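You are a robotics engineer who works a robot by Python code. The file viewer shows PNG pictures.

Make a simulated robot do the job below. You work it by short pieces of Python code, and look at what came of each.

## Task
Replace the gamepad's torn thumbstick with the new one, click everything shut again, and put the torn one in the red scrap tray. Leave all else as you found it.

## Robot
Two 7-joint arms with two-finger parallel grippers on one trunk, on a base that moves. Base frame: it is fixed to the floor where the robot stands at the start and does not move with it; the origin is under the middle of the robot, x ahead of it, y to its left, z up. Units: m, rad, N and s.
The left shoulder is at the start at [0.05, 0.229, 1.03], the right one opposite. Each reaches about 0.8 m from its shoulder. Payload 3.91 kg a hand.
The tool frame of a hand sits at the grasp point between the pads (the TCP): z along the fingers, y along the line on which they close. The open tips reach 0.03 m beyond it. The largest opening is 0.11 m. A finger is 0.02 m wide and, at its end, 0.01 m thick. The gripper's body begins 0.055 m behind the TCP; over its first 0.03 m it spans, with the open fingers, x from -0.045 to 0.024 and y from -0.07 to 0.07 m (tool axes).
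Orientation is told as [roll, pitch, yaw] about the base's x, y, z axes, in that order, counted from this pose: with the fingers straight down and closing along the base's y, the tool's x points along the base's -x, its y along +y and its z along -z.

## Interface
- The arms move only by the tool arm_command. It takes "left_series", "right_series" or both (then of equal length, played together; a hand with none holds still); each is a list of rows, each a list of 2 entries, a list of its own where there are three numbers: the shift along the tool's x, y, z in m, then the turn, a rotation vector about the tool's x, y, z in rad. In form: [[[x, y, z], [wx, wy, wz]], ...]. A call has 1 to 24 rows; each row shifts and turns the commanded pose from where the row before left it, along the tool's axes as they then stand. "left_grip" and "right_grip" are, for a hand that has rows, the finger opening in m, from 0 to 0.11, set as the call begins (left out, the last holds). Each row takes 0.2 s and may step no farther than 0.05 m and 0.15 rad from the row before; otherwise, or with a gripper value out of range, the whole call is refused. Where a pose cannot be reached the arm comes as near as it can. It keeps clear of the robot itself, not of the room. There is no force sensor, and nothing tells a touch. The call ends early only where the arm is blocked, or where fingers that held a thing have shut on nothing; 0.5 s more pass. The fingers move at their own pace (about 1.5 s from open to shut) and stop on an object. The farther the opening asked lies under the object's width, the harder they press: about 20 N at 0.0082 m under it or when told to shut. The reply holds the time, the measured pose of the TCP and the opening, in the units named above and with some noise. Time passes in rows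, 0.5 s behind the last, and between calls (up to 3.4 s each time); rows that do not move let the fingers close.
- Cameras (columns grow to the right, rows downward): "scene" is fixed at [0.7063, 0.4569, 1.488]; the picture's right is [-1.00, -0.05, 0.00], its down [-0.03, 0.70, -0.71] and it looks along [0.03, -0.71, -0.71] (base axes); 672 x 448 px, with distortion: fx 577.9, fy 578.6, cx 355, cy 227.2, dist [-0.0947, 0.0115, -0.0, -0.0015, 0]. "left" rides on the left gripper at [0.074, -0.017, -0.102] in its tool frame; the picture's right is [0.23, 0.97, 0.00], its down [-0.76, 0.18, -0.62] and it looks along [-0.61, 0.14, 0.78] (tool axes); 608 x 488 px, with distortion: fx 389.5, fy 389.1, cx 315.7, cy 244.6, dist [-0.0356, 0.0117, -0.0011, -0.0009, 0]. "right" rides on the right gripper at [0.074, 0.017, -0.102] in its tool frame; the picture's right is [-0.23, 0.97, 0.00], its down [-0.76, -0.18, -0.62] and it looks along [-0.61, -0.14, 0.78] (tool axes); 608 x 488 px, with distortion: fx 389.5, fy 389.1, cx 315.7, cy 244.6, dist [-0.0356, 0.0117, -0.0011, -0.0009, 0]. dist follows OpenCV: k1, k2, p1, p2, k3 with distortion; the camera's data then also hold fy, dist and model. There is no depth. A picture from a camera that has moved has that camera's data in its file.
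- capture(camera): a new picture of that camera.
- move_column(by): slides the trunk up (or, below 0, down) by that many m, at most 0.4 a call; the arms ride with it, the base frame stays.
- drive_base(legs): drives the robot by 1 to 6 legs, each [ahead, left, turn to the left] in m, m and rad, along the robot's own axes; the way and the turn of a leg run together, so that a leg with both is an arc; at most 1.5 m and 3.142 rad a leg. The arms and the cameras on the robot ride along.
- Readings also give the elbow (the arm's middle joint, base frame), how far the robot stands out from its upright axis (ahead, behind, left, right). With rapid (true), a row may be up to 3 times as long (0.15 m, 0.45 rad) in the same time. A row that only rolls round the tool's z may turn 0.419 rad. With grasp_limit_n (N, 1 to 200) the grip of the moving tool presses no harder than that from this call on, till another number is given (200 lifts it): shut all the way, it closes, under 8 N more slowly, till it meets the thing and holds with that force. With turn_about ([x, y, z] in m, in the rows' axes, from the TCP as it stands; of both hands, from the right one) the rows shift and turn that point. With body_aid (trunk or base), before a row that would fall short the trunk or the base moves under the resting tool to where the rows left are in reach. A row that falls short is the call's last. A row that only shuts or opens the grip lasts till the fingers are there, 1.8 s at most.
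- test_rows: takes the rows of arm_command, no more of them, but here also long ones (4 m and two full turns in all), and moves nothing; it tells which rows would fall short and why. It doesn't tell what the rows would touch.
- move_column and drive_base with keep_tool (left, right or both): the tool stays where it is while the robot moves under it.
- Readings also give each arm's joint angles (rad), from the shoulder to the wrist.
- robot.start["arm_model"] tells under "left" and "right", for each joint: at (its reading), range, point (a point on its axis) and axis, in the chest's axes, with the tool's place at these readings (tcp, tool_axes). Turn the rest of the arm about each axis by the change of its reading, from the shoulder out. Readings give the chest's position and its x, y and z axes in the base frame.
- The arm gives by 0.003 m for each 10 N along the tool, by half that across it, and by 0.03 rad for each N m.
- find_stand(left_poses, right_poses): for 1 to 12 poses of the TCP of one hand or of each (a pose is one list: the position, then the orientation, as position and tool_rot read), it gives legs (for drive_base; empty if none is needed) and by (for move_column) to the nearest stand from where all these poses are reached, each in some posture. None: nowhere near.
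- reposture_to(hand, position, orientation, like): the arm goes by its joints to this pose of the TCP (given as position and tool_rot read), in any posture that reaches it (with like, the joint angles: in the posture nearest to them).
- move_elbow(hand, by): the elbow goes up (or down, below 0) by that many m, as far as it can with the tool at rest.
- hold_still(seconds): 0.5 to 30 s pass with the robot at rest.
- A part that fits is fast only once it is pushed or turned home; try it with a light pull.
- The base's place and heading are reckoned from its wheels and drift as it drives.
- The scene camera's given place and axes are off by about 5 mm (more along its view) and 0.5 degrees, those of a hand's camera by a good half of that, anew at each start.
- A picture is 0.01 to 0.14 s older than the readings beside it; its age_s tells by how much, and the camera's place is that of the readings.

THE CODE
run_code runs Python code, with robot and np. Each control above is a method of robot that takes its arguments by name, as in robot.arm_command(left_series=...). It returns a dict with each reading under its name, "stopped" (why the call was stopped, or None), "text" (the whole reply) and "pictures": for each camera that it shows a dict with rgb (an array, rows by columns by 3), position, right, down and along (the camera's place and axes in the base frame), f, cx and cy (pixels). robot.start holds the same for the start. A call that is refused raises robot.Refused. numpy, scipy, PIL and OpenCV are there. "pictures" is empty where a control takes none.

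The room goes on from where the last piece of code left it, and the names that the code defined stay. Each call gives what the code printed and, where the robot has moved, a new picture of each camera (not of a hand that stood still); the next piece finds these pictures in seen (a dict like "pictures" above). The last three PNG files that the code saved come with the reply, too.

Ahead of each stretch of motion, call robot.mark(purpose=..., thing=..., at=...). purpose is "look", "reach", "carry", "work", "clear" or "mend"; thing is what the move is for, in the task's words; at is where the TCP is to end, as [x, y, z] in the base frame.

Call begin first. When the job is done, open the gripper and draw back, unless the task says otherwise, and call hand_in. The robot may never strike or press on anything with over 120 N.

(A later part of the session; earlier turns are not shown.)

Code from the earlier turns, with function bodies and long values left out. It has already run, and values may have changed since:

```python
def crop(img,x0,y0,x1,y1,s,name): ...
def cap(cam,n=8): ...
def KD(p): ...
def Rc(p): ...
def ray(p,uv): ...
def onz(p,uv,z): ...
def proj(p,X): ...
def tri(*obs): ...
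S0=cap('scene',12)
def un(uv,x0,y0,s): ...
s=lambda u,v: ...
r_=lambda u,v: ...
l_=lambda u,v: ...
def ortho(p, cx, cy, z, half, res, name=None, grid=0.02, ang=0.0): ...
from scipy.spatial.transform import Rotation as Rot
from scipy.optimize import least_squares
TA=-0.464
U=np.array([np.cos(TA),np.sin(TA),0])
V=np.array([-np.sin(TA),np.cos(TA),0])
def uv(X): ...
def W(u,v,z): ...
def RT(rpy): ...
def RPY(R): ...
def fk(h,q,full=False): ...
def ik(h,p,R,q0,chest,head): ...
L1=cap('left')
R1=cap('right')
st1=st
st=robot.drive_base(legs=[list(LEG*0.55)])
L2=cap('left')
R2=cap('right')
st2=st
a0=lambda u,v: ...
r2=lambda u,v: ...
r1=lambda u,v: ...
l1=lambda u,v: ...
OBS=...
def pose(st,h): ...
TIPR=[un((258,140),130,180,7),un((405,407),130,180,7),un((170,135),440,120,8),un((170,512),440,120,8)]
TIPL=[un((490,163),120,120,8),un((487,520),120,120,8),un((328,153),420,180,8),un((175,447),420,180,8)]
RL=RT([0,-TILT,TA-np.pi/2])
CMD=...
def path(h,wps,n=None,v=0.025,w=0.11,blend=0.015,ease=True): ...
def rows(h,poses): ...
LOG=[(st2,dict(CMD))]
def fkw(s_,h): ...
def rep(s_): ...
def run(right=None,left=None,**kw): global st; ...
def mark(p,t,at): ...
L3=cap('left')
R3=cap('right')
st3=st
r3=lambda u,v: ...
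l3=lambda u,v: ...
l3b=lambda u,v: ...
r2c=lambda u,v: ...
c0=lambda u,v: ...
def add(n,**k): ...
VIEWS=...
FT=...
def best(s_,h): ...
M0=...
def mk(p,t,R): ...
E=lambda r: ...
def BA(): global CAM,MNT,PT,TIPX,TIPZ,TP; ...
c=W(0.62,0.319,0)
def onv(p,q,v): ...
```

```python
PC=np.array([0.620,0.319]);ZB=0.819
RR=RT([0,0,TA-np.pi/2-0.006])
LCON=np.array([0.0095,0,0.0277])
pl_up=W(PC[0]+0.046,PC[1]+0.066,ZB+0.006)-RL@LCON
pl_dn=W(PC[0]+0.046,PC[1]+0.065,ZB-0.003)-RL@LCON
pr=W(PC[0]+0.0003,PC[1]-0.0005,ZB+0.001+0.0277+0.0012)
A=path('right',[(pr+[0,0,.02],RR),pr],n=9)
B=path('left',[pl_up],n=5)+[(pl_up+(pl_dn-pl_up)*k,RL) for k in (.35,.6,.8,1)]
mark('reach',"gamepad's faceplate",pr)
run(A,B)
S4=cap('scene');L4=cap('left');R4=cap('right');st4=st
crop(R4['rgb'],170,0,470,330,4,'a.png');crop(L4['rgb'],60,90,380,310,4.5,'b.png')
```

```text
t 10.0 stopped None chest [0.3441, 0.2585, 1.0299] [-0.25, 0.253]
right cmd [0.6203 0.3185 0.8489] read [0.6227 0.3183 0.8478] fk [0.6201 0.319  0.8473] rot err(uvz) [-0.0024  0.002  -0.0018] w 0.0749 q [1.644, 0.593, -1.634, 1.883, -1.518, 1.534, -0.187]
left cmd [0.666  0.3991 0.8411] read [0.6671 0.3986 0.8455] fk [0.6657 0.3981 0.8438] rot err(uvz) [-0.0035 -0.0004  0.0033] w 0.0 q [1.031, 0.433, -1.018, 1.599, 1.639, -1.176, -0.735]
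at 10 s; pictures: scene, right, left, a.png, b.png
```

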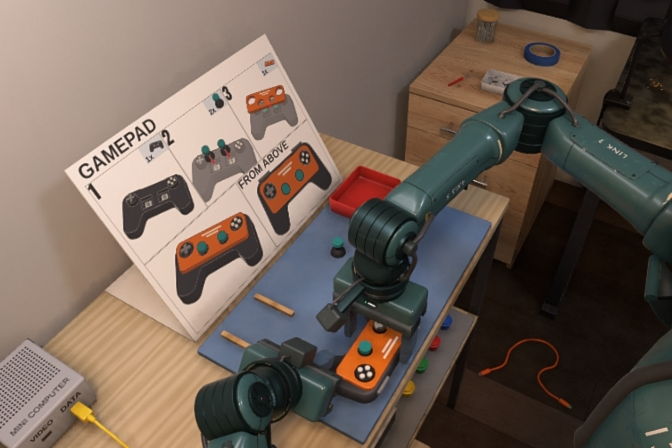

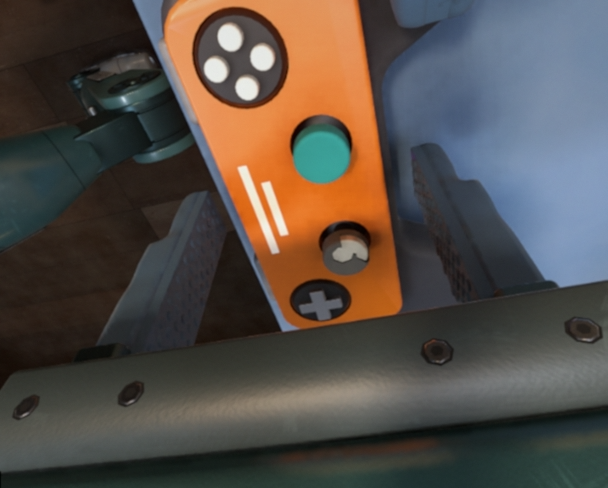

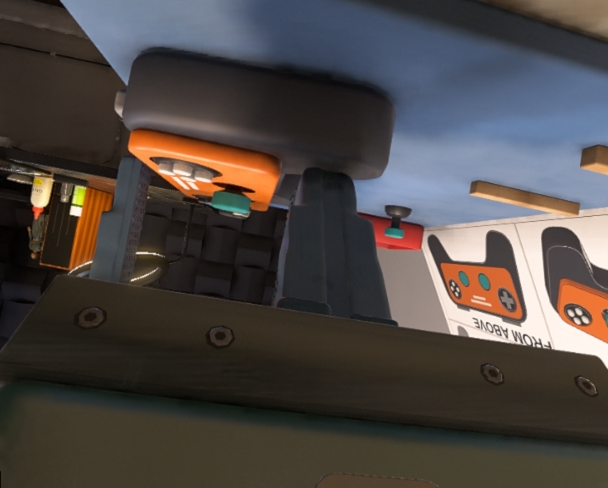

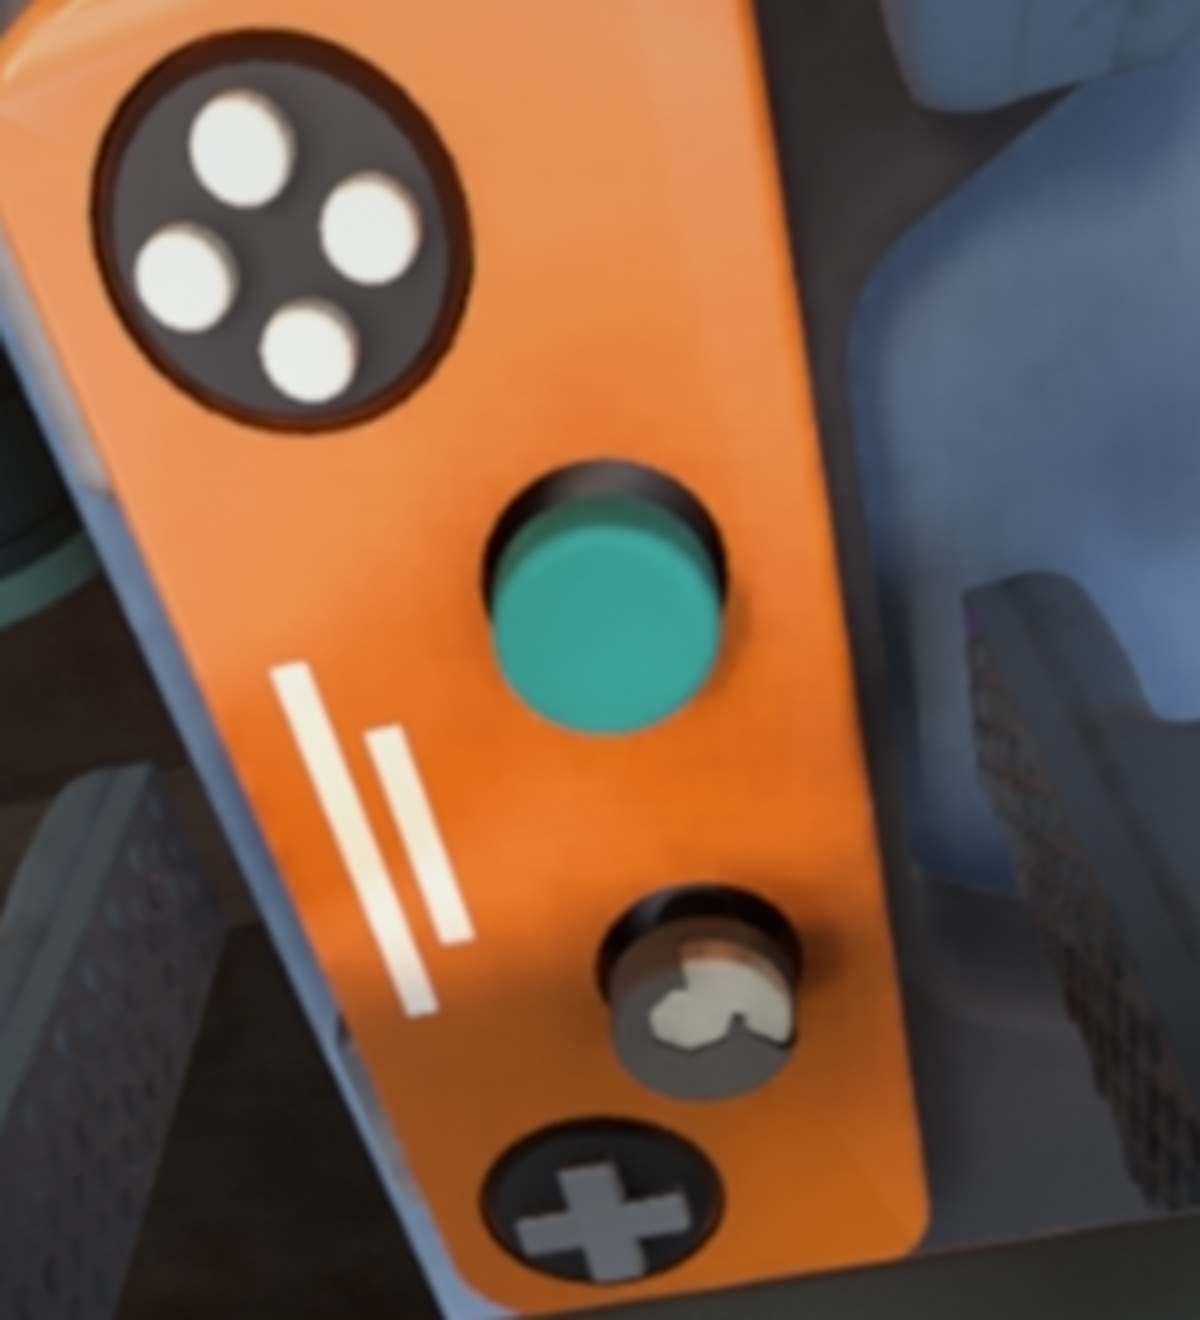

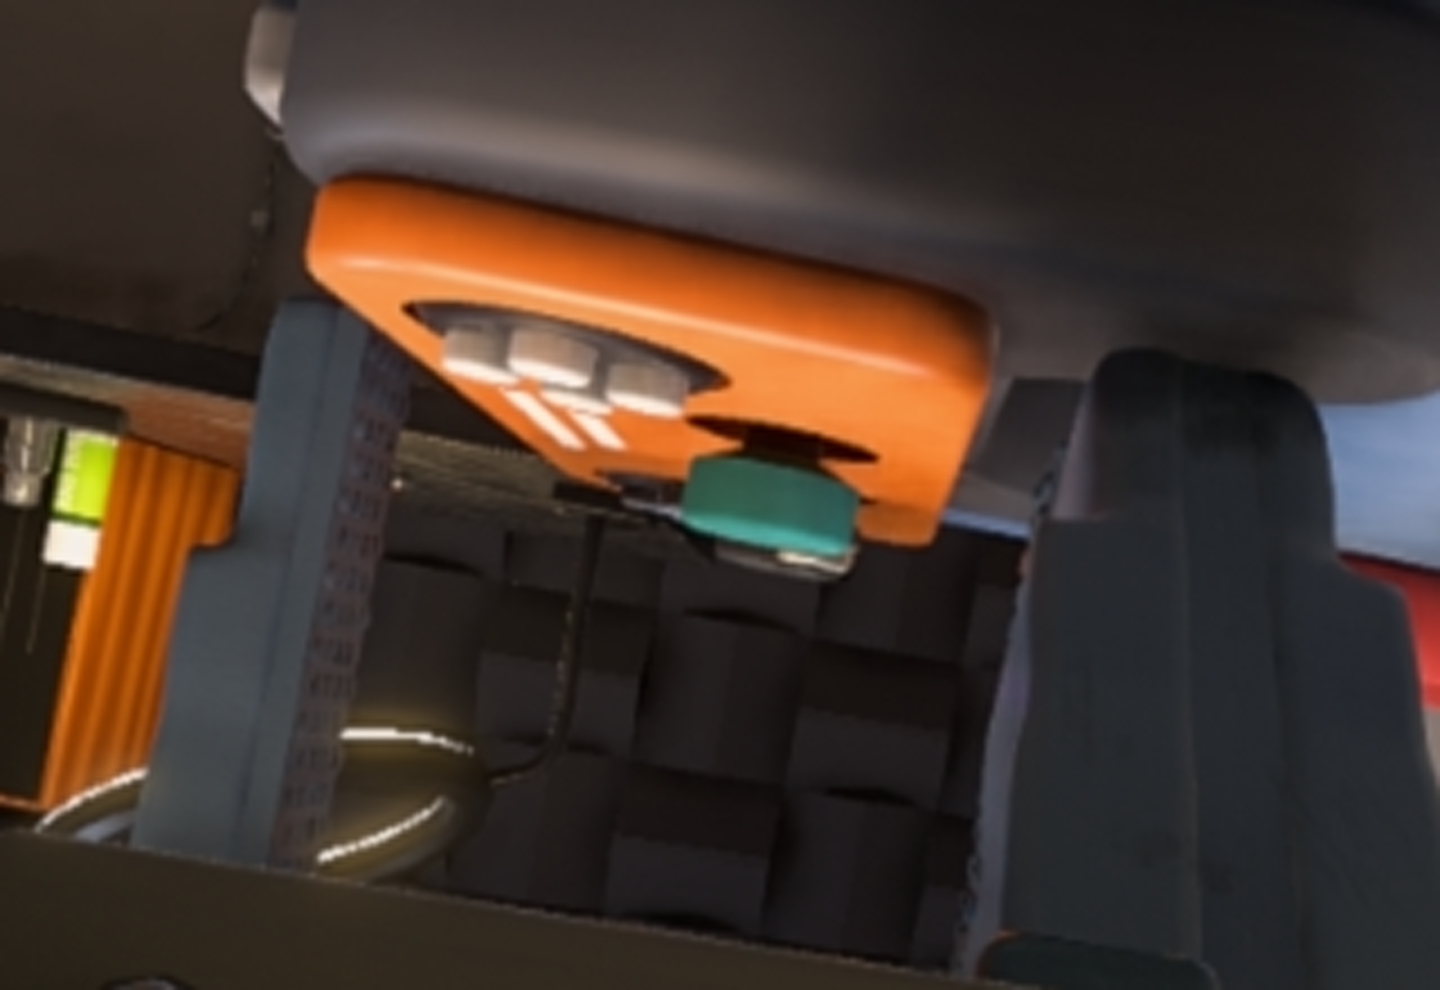

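```python
r4=lambda u,v: un((u,v),170,0,4)
l4=lambda u,v: un((u,v),60,90,4.5)
VIEWS.update(R4=(R4,st4,'right'),L4=(L4,st4,'left'))
add('longR',R4=r4(425,1016),L4=l4(571,447));add('longL',R4=r4(287,665),L4=l4(516,390))
add('shortR',R4=r4(459,942),L4=l4(613,446));add('shortL',R4=r4(382,729))
add('dpad',R4=r4(603,1224));add('teal',R4=r4(606,631),L4=l4(767,541));add('torn',R4=r4(704,1022))
add('bN',R4=r4(184,281),L4=l4(481,372));add('bR',R4=r4(308,354));add('bF',R4=r4(369,232),L4=l4(644,405));add('bL',R4=r4(240,151),L4=l4(549,374))
add('new',L4=(393.7,236.3));add('rRn',L4=(472.3,192.6));add('rRf',L4=(574.5,214))
FT+=[('R4','right',1,-1,r4(152,762)),('R4','right',1,1,r4(964,591))]
def best(s_,h):
    p,R=pose(s_,h)
    if s_ is st1: 
        a,b=fk(h,np.array(s_[h+'_joint angles']));C=Rot.from_matrix(np.array(s_['chest axes']).T).as_matrix();return p,C@b
    a,b=fkw(s_,h)
    off=np.mean([np.array(x[h+'_position'])-fkw(x,h)[0] for x,_ in LOG],0)
    return .8*(a+off)+.2*p,Rot.from_matrix([b,R]).mean([.7,.3]).as_matrix()
BA()
print('tip seen',uv(onv(CAM['L4'],l4(310,298),0.328)))
print('plate bottom',uv(onv(CAM['L4'],l4(650,233),0.3888)))
```

```text
longR [0.601  0.2984 0.8266] {'L4': [1.3, 0.4]}
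longL [0.6014 0.3383 0.8265] {}
shortR [0.6071 0.3063 0.8265] {'L4': [0.7, 0.5]}
shortL [0.6073 0.3306 0.8266] {}
dpad [0.6122 0.2669 0.8291] {}
teal [0.6294 0.3392 0.836 ] {'R2': [0.3, 1.2], 'L4': [-0.3, -2.3]}
torn [0.6291 0.2979 0.8356] {'R2': [1.1, -0.1], 'L3': [0.2, -0.6], 'R4': [-0.0, 0.9]}
bN [0.6057 0.3702 0.8298] {}
bR [0.6127 0.3632 0.8298] {}
bF [0.6197 0.3701 0.8298] {}
bL [0.6128 0.3772 0.8298] {}
new [0.7689 0.1774 0.8191] {}
rRn [0.7613 0.3205 0.7993] {}
rRf [0.8306 0.3201 0.7991] {'L3': [0.7, -0.2], 'L4': [-0.4, 0.8]}
rLn [0.7624 0.4001 0.7993] {'R2': [0.1, 0.7]}
rLf [0.8313 0.4    0.7992] {}
matR [ 0.5732 -0.0161  0.79  ] {'L3': [0.2, -1.2]}
matL [0.5754 0.4394 0.79  ] {'L1': [-0.5, 2.1], 'R2': [-0.2, -0.9]}
R3 right 1 -1 [1.7 0. ]
R3 right 1 1 [-1.  -0.3]
L3 right 1 -1 [-0.2  1. ]
L3 right -1 -1 [0.1 0.9]
R4 right 1 -1 [1.7 0. ]
R4 right 1 1 [-1. -0.]
[-0.0004  0.0007  0.0025 -0.0072  0.003   0.0003  0.0032 -0.0039 -0.0036
 -0.0002  0.0021 -0.0015  0.0003 -0.0045  0.0057  0.0055  0.0025  0.0039
  0.0036 -0.0002  0.0008  0.0003 -0.0005] tip 0.028251066556808407 0.009458722625926824 cost 117.32929923896918
(4.2, 'left') [0.6639 0.5857 0.9524]
(4.2, 'right') [0.5931 0.2671 0.985 ]
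(7.7, 'left') [0.6724 0.4236 0.8725]
(7.7, 'right') [0.6253 0.3179 0.8939]
(10.0, 'left') [0.6667 0.3982 0.8444]
(10.0, 'right') [0.6214 0.3191 0.8482]
tip seen [0.5761 0.328  0.8193]
plate bottom [0.6207 0.3888 0.8193]
at 10 s; pictures: none, as the robot has not moved
```

```python
PG=CMD['right'][0]+W(-0.0003,0,0.0008)
mark('reach',"gamepad's faceplate",PG)
run([(PG,RR)]*3,path('left',[CMD['left'][0]+W(0,-0.0005,-0.0015)],n=3),right_grip=0.045)
S5=cap('scene');L5=cap('left');R5=cap('right');st5=st
crop(R5['rgb'],170,0,470,330,3,'a.png');crop(L5['rgb'],60,90,380,310,3.5,'b.png')
```

```text
t 11.1 stopped None chest [0.344, 0.2585, 1.0298] [-0.25, 0.253]
right cmd [0.62   0.3185 0.8497] read [0.6201 0.319  0.8497] fk [0.6197 0.3192 0.8487] rot err(uvz) [-0.0023  0.0004 -0.0018] w 0.0551 q [1.646, 0.593, -1.632, 1.885, -1.517, 1.536, -0.185]
left cmd [0.666  0.3986 0.8396] read [0.6666 0.398  0.8437] fk [0.667  0.3988 0.8446] rot err(uvz) [-0.0083 -0.0016  0.0051] w 0.0 q [1.03, 0.433, -1.014, 1.595, 1.642, -1.175, -0.74]
at 11 s; pictures: scene, right, a.png, b.png
```

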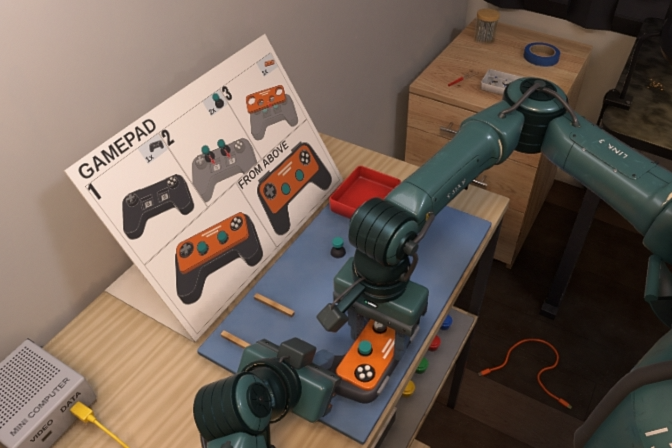

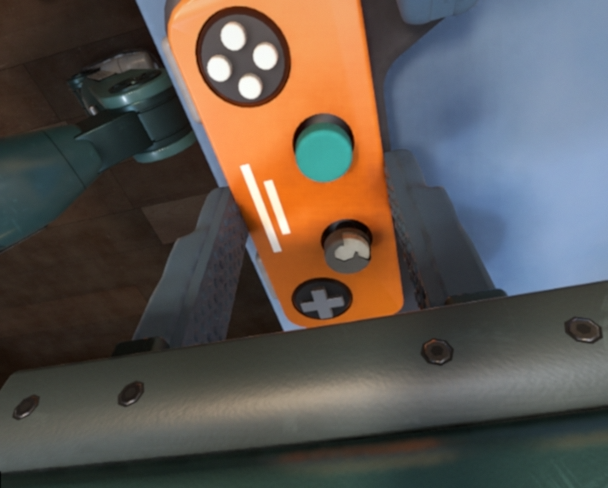

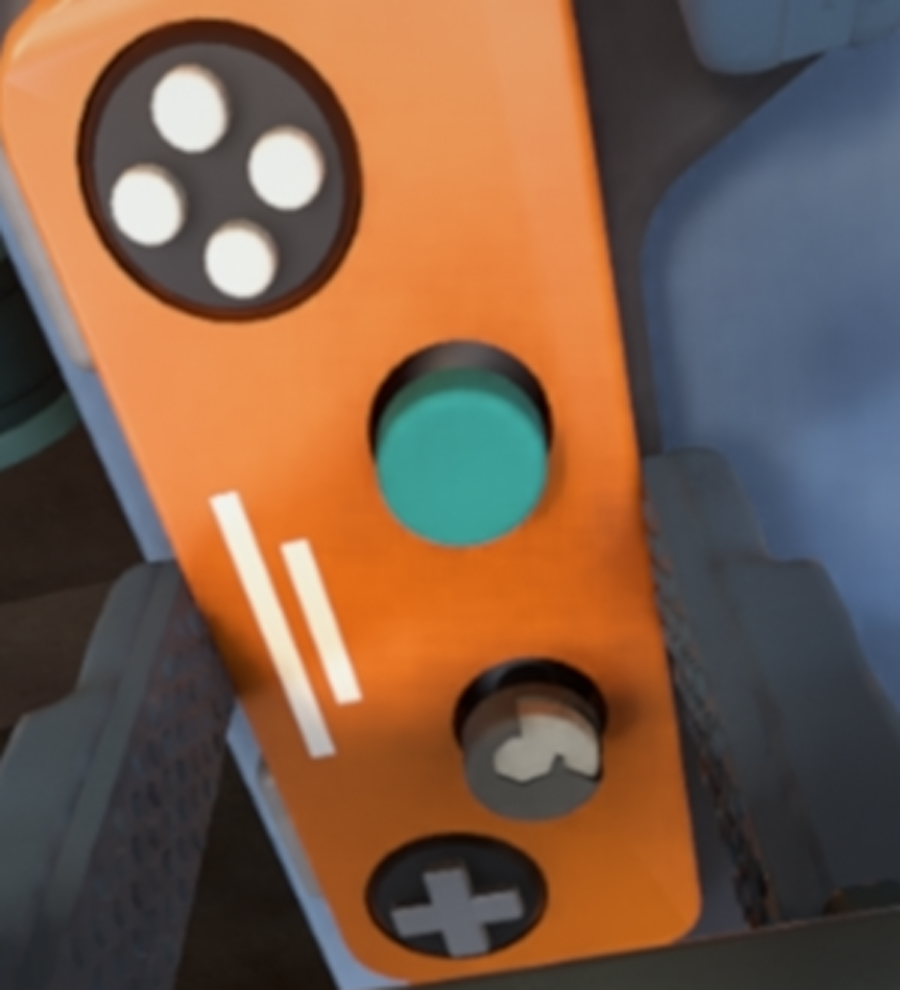

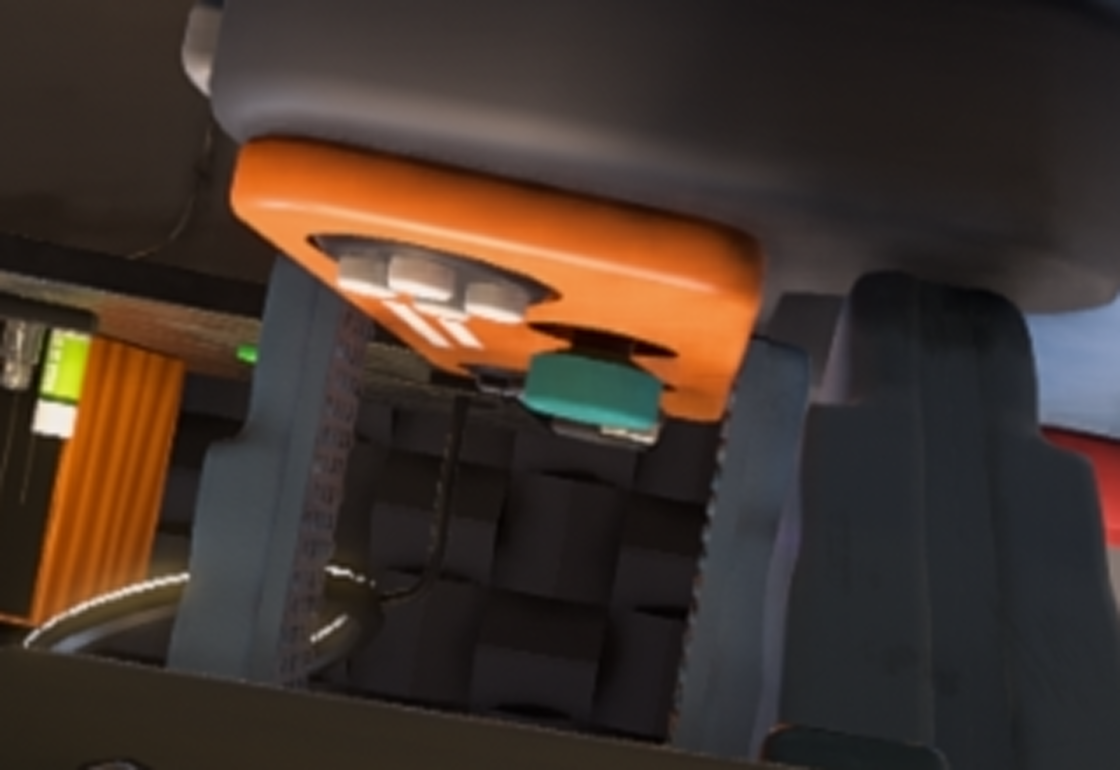

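```python
mark('work',"gamepad's faceplate",PG+[0,0,.009])
run([(PG+[0,0,z],RR) for z in np.linspace(.0015,.009,6)])
S6=cap('scene');L6=cap('left');R6=cap('right');st6=st
crop(R6['rgb'],170,0,470,330,3,'a.png');crop(L6['rgb'],60,30,420,310,3.5,'b.png')
```

```text
t 12.7 stopped None chest [0.3431, 0.2579, 1.0297] [-0.25, 0.253]
right cmd [0.62   0.3185 0.8587] read [0.6193 0.3195 0.8593] fk [0.62   0.3193 0.859 ] rot err(uvz) [-0.0008 -0.0017 -0.0033] w 0.0551 q [1.662, 0.593, -1.618, 1.883, -1.499, 1.552, -0.185]
left cmd [0.666  0.3986 0.8396] read [0.6665 0.3979 0.8437] fk [0.6674 0.3989 0.8443] rot err(uvz) [-0.0079 -0.0006  0.0068] w 0.0 q [1.03, 0.433, -1.014, 1.593, 1.642, -1.175, -0.74]
at 13 s; pictures: scene, right, a.png, b.png
```

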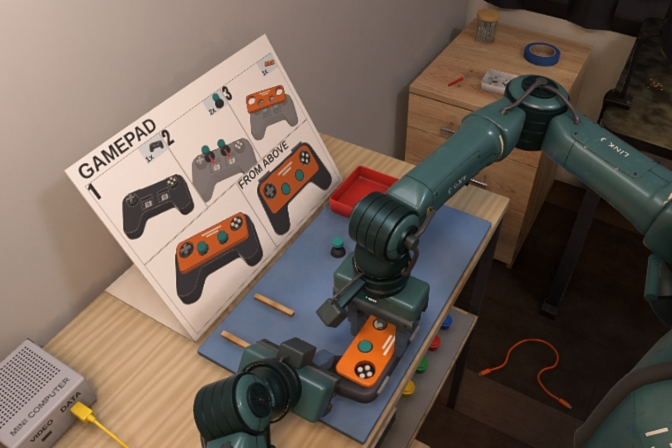

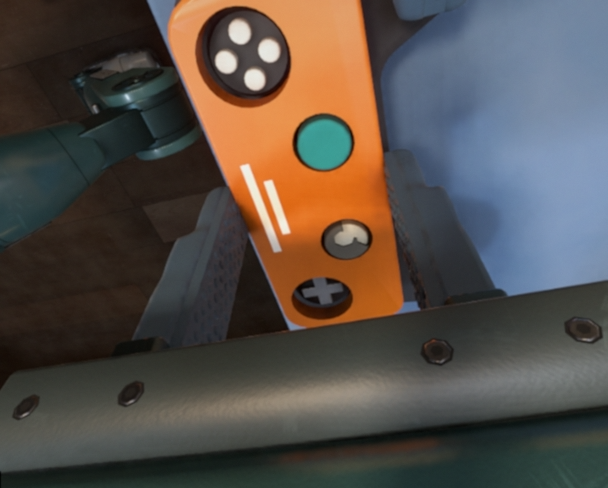

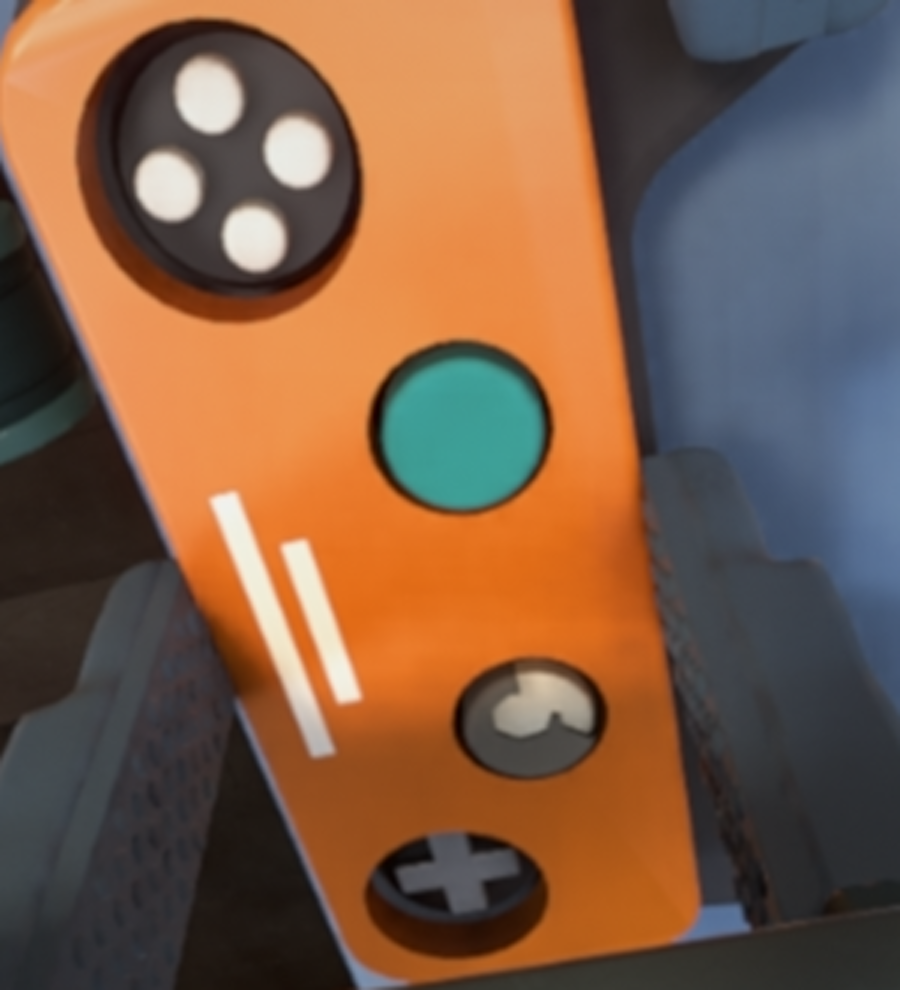

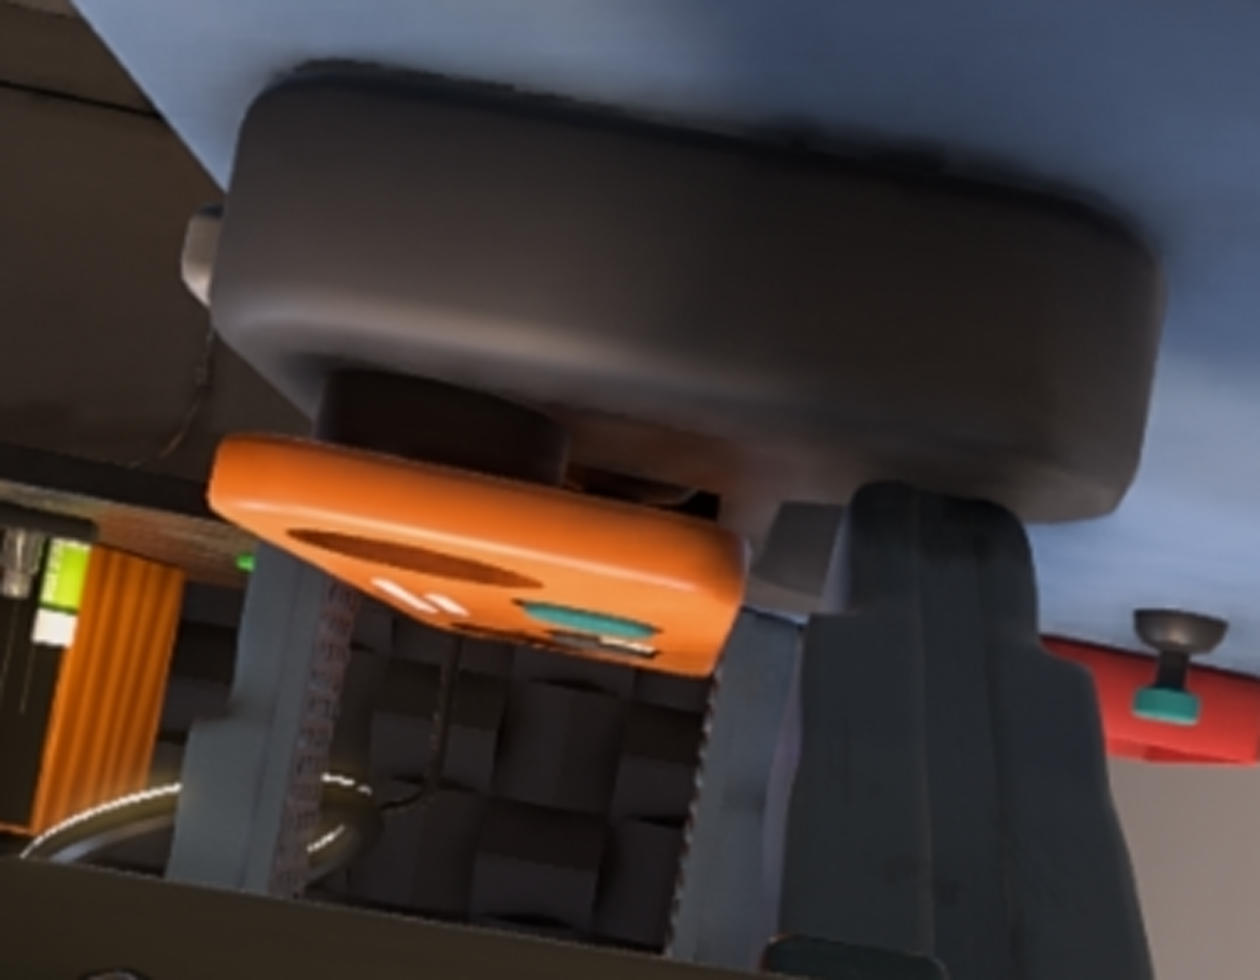

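```python
b=onz(CAM['S0'],s(430,750),0.789);t_=onv(CAM['S0'],s(143,375),b@V);print('card',uv(b),uv(t_))
PREST=PG+W(0.7955-0.6208,0.360-0.3185,-0.0192)
A=[(PG+[0,0,z],RR) for z in (.014,.021)]
keep=CMD['right'];CMD['right']=A[-1]
A+=path('right',[PG+W(0,0,.036),PG+W(.012,-.006,.05),PG+W(.115,-.002,.05),PREST+[0,0,.03],PREST+[0,0,.005]],n=15)
A+=[(PREST+[0,0,z],RR) for z in (.002,0)]
CMD['right']=keep
tr=robot.test_rows(right_series=rows('right',A))['text'];print(tr)
if 'every row' in tr and b@U>0.85:
    mark('carry',"gamepad's faceplate",PREST)
    run(A)
    S7=cap('scene');L7=cap('left');R7=cap('right');st7=st
    crop(L7['rgb'],60,30,608,330,2.6,'b.png');crop(S7['rgb'],295,275,435,415,7,'a.png')
```

```text
card [0.8607 0.4273 0.789 ] [1.0062 0.4273 1.0491]
every row is in reach
t 16.9 stopped None chest [0.343, 0.258, 1.03] [-0.25, 0.253]
right cmd [0.7947 0.36   0.8305] read [0.7948 0.361  0.8311] fk [0.7949 0.3594 0.8308] rot err(uvz) [ 0.0007 -0.0032 -0.0055] w 0.0551 q [1.585, 0.168, -1.642, 0.888, -1.518, 1.524, -0.752]
left cmd [0.666  0.3986 0.8396] read [0.6664 0.3979 0.8437] fk [0.6674 0.3989 0.8443] rot err(uvz) [-0.0073 -0.0014  0.007 ] w 0.0 q [1.03, 0.433, -1.014, 1.593, 1.641, -1.175, -0.74]
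at 17 s; pictures: scene, right, b.png, a.png
```

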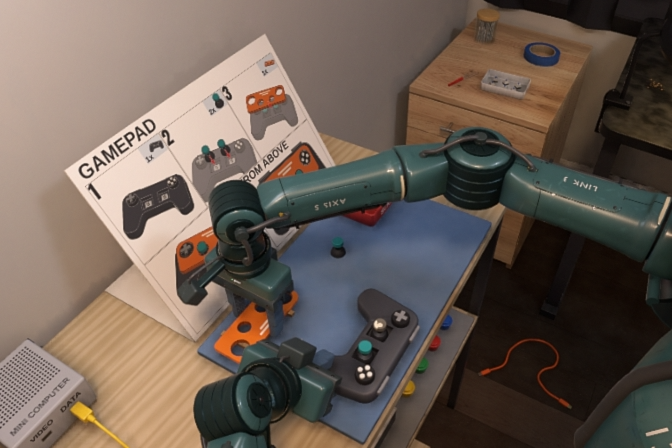

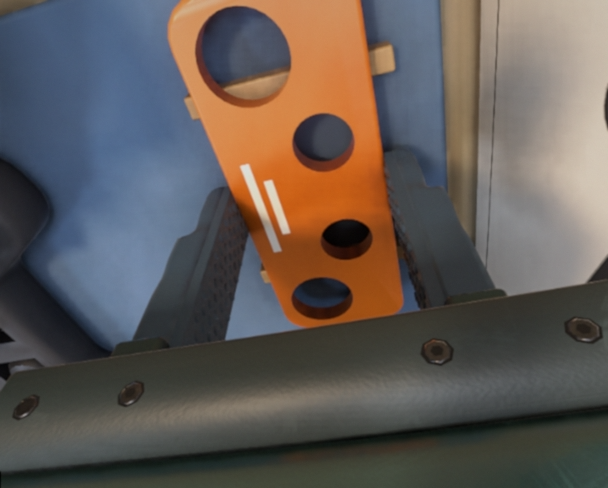

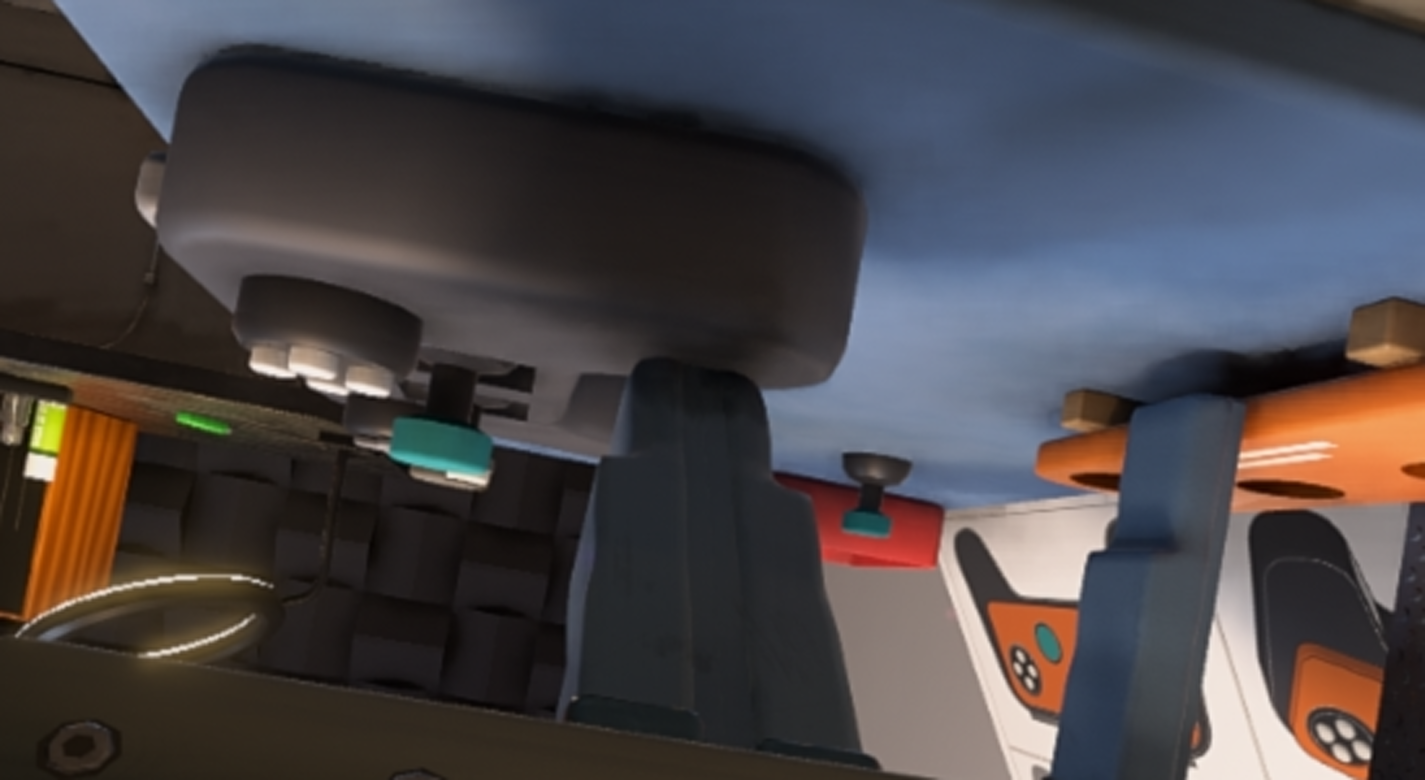

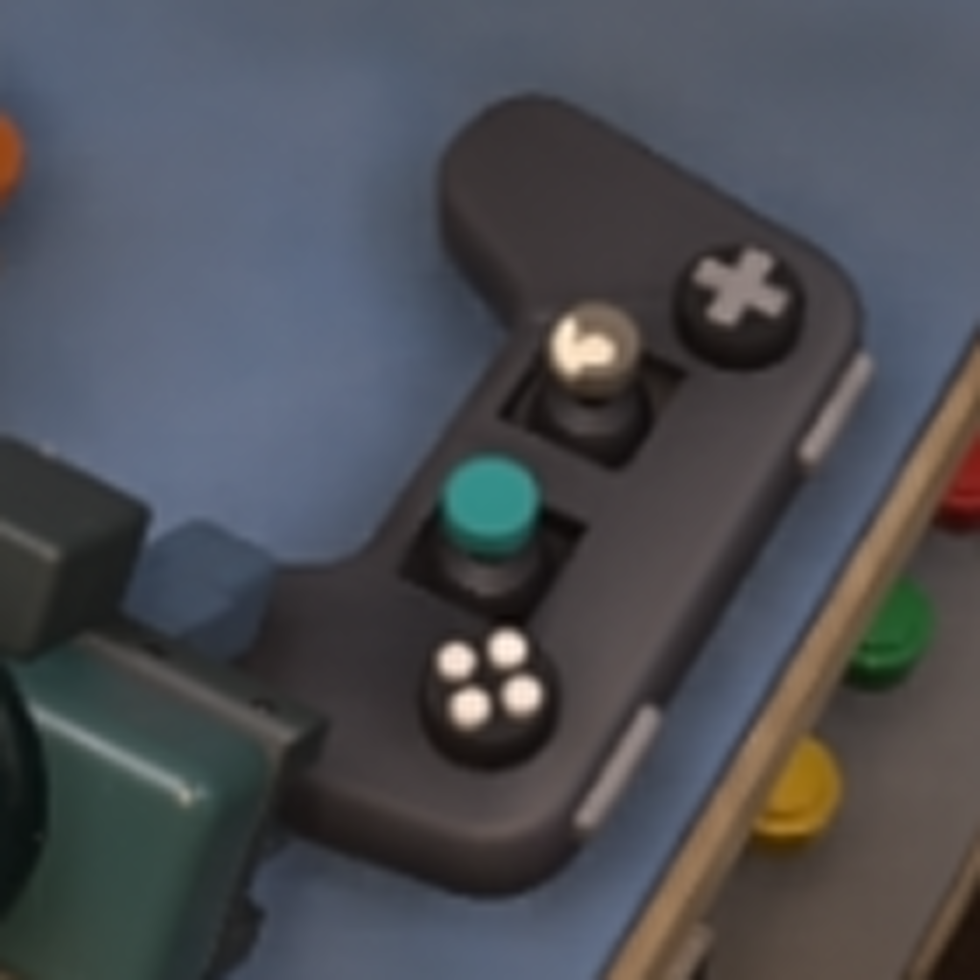

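```python
PREST=PREST+[0,0,-0.0012]
mark('carry',"gamepad's faceplate",PREST)
run([(PREST,RR)])
R7b=cap('right');L7b=cap('left');st7b=st
mark('clear',"gamepad's faceplate",PREST)
run([(PREST,RR)],right_grip=0.068)
R8=cap('right');L8=cap('left');st8=st
PS=W(0.6286,0.2977,0.8265+0.0282)
mark('reach','torn thumbstick',PS+[0,0,.022])
run(path('right',[PREST+[0,0,.04],W(0.75,0.33,0.89),PS+W(.02,0,.034),PS+[0,0,.022]],n=13))
S9=cap('scene');L9=cap('left');R9=cap('right');st9=st
crop(R9['rgb'],170,0,470,330,4,'a.png');crop(R8['rgb'],170,0,470,330,3,'b.png')
```

```text
t 17.3 stopped None chest [0.3431, 0.2579, 1.0299] [-0.25, 0.253]
right cmd [0.7947 0.36   0.8293] read [0.7945 0.361  0.8311] fk [0.7945 0.3594 0.8308] rot err(uvz) [-0.0007 -0.0044 -0.0024] w 0.0551 q [1.585, 0.169, -1.642, 0.892, -1.52, 1.524, -0.752]
left cmd [0.666  0.3986 0.8396] read [0.6665 0.3979 0.8437] fk [0.6673 0.3988 0.8443] rot err(uvz) [-0.0073 -0.0015  0.007 ] w 0.0 q [1.03, 0.433, -1.014, 1.593, 1.641, -1.175, -0.74]
t 18.2 stopped None chest [0.3431, 0.2579, 1.0299] [-0.25, 0.253]
right cmd [0.7947 0.36   0.8293] read [0.7945 0.361  0.8288] fk [0.7943 0.3595 0.8287] rot err(uvz) [ 0.0017 -0.0007 -0.0015] w 0.0682 q [1.581, 0.168, -1.642, 0.888, -1.518, 1.522, -0.756]
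left cmd [0.666  0.3986 0.8396] read [0.6665 0.3979 0.8437] fk [0.6673 0.3987 0.8443] rot err(uvz) [-0.0073 -0.0015  0.007 ] w 0.0 q [1.03, 0.433, -1.014, 1.593, 1.641, -1.175, -0.74]
t 21.3 stopped None chest [0.3431, 0.2579, 1.0301] [-0.25, 0.253]
right cmd [0.6286 0.2977 0.8767] read [0.6282 0.2973 0.8771] fk [0.6282 0.2976 0.8761] rot err(uvz) [ 0.0021 -0.0033 -0.0012] w 0.0682 q [1.696, 0.653, -1.607, 1.881, -1.466, 1.576, -0.248]
left cmd [0.666  0.3986 0.8396] read [0.6665 0.3979 0.8437] fk [0.6669 0.3986 0.8435] rot err(uvz) [-0.0075  0.0005  0.007 ] w 0.0 q [1.028, 0.433, -1.014, 1.593, 1.641, -1.175, -0.74]
at 21 s; pictures: scene, right, a.png, b.png
```

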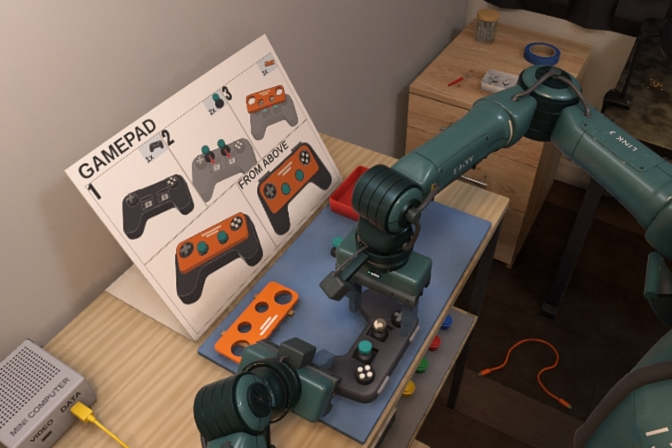

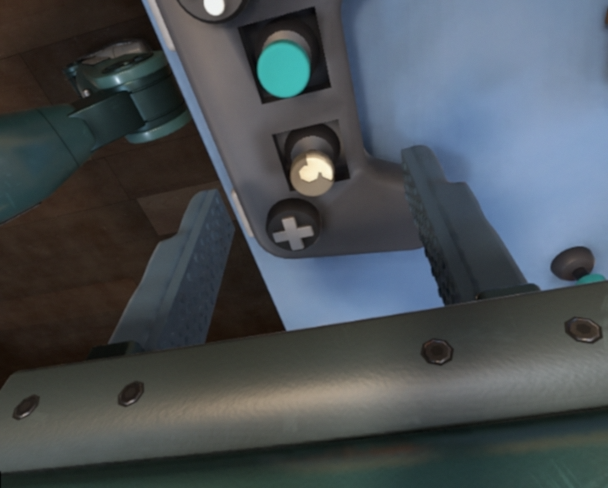

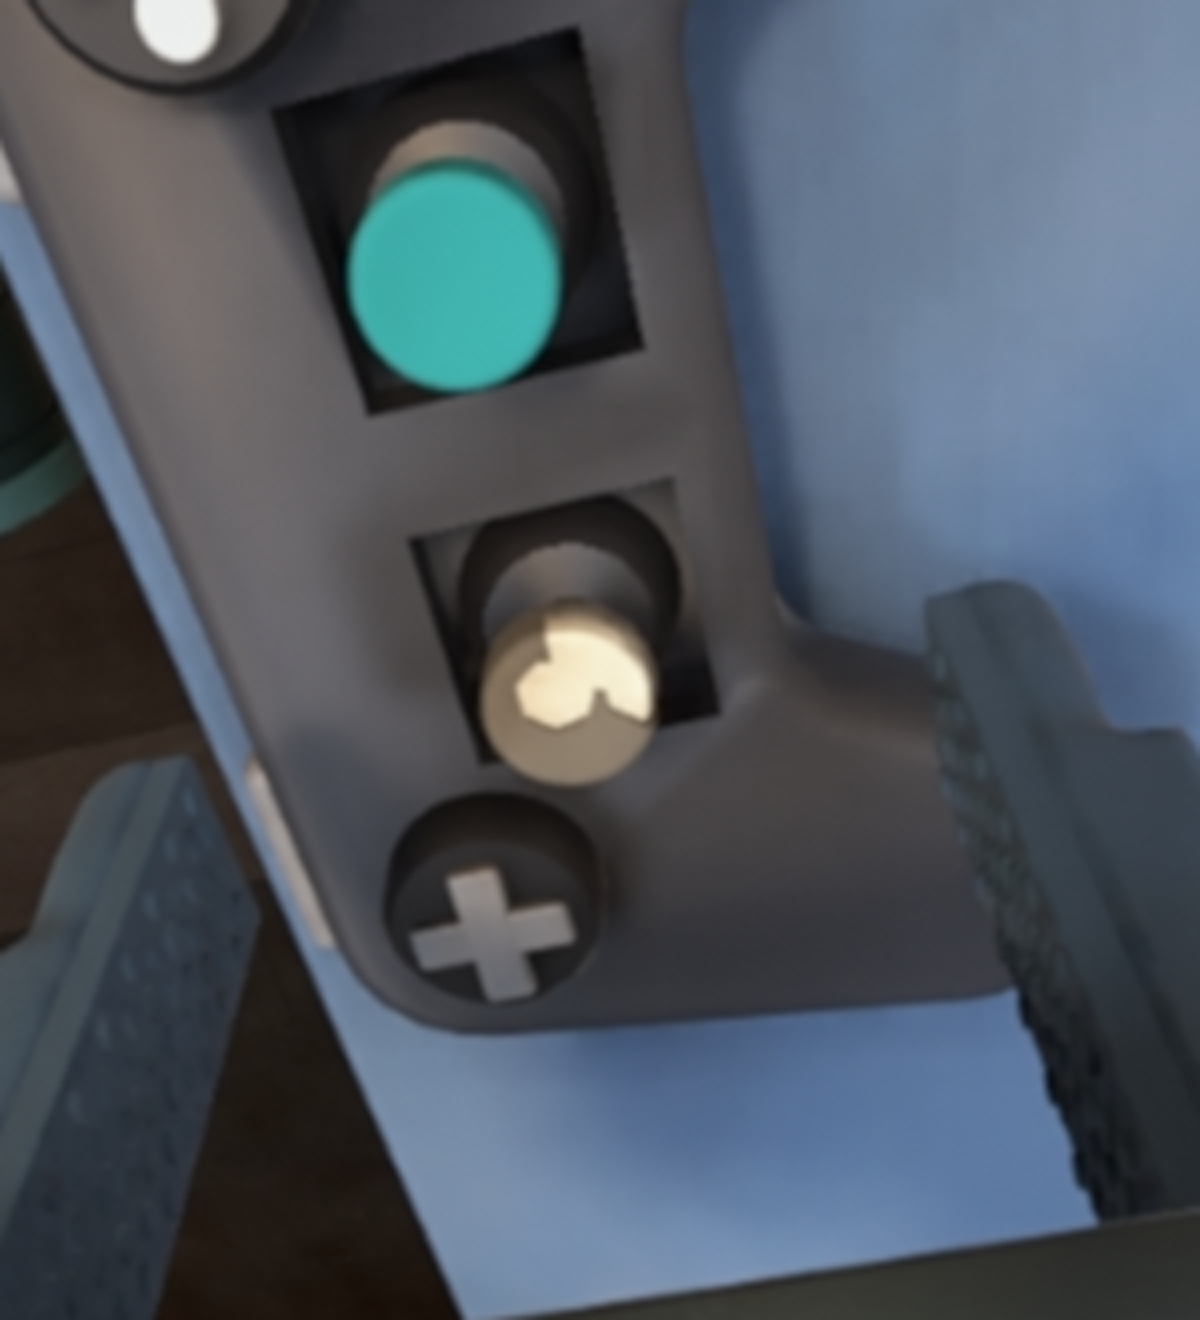

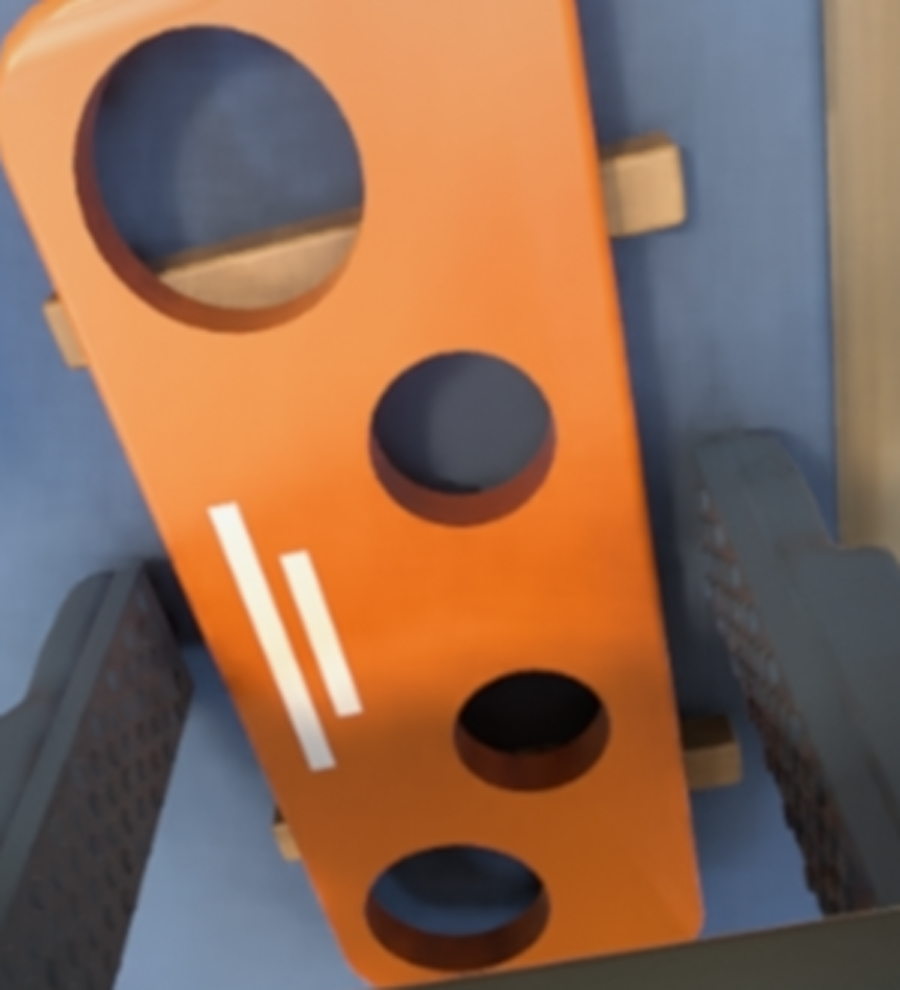

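```python
def cam(p,s_,h):
    t,R=best(s_,h);return mk(p,t+R@MNT[h][0],R@MNT[h][1])
def camT(p,h='right'): return mk(p,MNT[h][0],MNT[h][1])   # in the tool frame
C9=cam(R9,st9,'right')
print('tcp',uv(best(st9,'right')[0]))
print('torn',uv(onz(C9,r4(569,703),0.836)),'teal',uv(onz(C9,r4(454,280),0.836)),'dpad',uv(onz(C9,r4(493,937),0.8291)))
q=np.array([uv(onz(C9,r4(*q),0.8192)) for q in [(408,539),(676,477),(720,714),(480,765)]]);print(q,q.mean(0))
q=np.array([uv(onz(C9,r4(*q),0.8192)) for q in [(272,110),(579,27),(644,349),(368,417)]]);print(q,q.mean(0))
print('new base',uv(onz(C9,(573,264),0.794)))
# tray
b=onz(CAM['S0'],c0(862,381),0.792);print('tray near-left foot',uv(b));t_=onv(CAM['S0'],c0(863,330),b@V);print(uv(t_))
print([uv(onz(CAM['S0'],c0(*q),t_[2])) for q in [(645,240),(800,78),(1005,155),(865,332)]])
```

```text
tcp [0.6288 0.298  0.8765]
torn [0.6289 0.2983 0.836 ] teal [0.6291 0.3396 0.836 ] dpad [0.612  0.2671 0.8291]
[[0.615  0.3123 0.8192]
 [0.6436 0.3122 0.8192]
 [0.643  0.2842 0.8192]
 [0.6148 0.2843 0.8192]] [0.6291  0.29825 0.8192 ]
[[0.6152 0.3537 0.8192]
 [0.6435 0.3535 0.8192]
 [0.6431 0.3254 0.8192]
 [0.6149 0.3255 0.8192]] [0.629175 0.339525 0.8192  ]
new base [0.7694 0.1768 0.794 ]
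tray near-left foot [0.7489 0.0963 0.792 ]
[0.7491 0.0963 0.8162]
[array([0.8365, 0.0943, 0.8162]), array([ 0.8332, -0.0102,  0.8162]), array([ 0.7478, -0.0088,  0.8162]), array([0.7481, 0.0968, 0.8162])]
at 21 s; pictures: none, as the robot has not moved
```

```python
PS=W(0.6286,0.2978,0.8555)
mark('reach','torn thumbstick',PS)
run(path('right',[PS],n=5),right_grip=0.03)
R10=cap('right');st10=st
run([(PS,RR)],right_grip=0.0) if False else None
def grip(w,h='right',**kw):
    global st
    st=robot.arm_command(**{h+'_series':[[[0,0,0],[0,0,0]]],h+'_grip':w},**kw);LOG.append((st,dict(CMD)));rep(st)
grip(0.0)
R11=cap('right');L11=cap('left');st11=st
crop(R10['rgb'],250,130,390,270,7,'a.png');crop(R11['rgb'],250,130,390,270,7,'b.png');crop(L11['rgb'],170,140,310,280,7,'c.png')
```

```text
t 22.6 stopped None chest [0.3431, 0.2579, 1.0301] [-0.25, 0.253]
right cmd [0.6286 0.2978 0.8555] read [0.6282 0.2997 0.8537] fk [0.6278 0.298  0.8545] rot err(uvz) [ 0.0017 -0.0043 -0.0007] w 0.0299 q [1.658, 0.653, -1.63, 1.888, -1.51, 1.541, -0.243]
left cmd [0.666  0.3986 0.8396] read [0.6665 0.3979 0.8437] fk [0.6668 0.3986 0.8436] rot err(uvz) [-0.0075  0.0005  0.007 ] w 0.0 q [1.028, 0.433, -1.014, 1.593, 1.641, -1.175, -0.74]
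t 23.4 stopped None chest [0.3432, 0.2579, 1.0301] [-0.25, 0.253]
right cmd [0.6286 0.2978 0.8555] read [0.6281 0.2997 0.8539] fk [0.6278 0.298  0.8546] rot err(uvz) [ 0.0017 -0.0043 -0.0027] w 0.0167 q [1.658, 0.653, -1.63, 1.888, -1.51, 1.541, -0.241]
left cmd [0.666  0.3986 0.8396] read [0.6665 0.3979 0.8437] fk [0.6668 0.3986 0.8436] rot err(uvz) [-0.0075  0.0005  0.007 ] w 0.0 q [1.028, 0.433, -1.014, 1.593, 1.641, -1.175, -0.74]
at 23 s; pictures: scene, right, a.png, b.png, c.png
```

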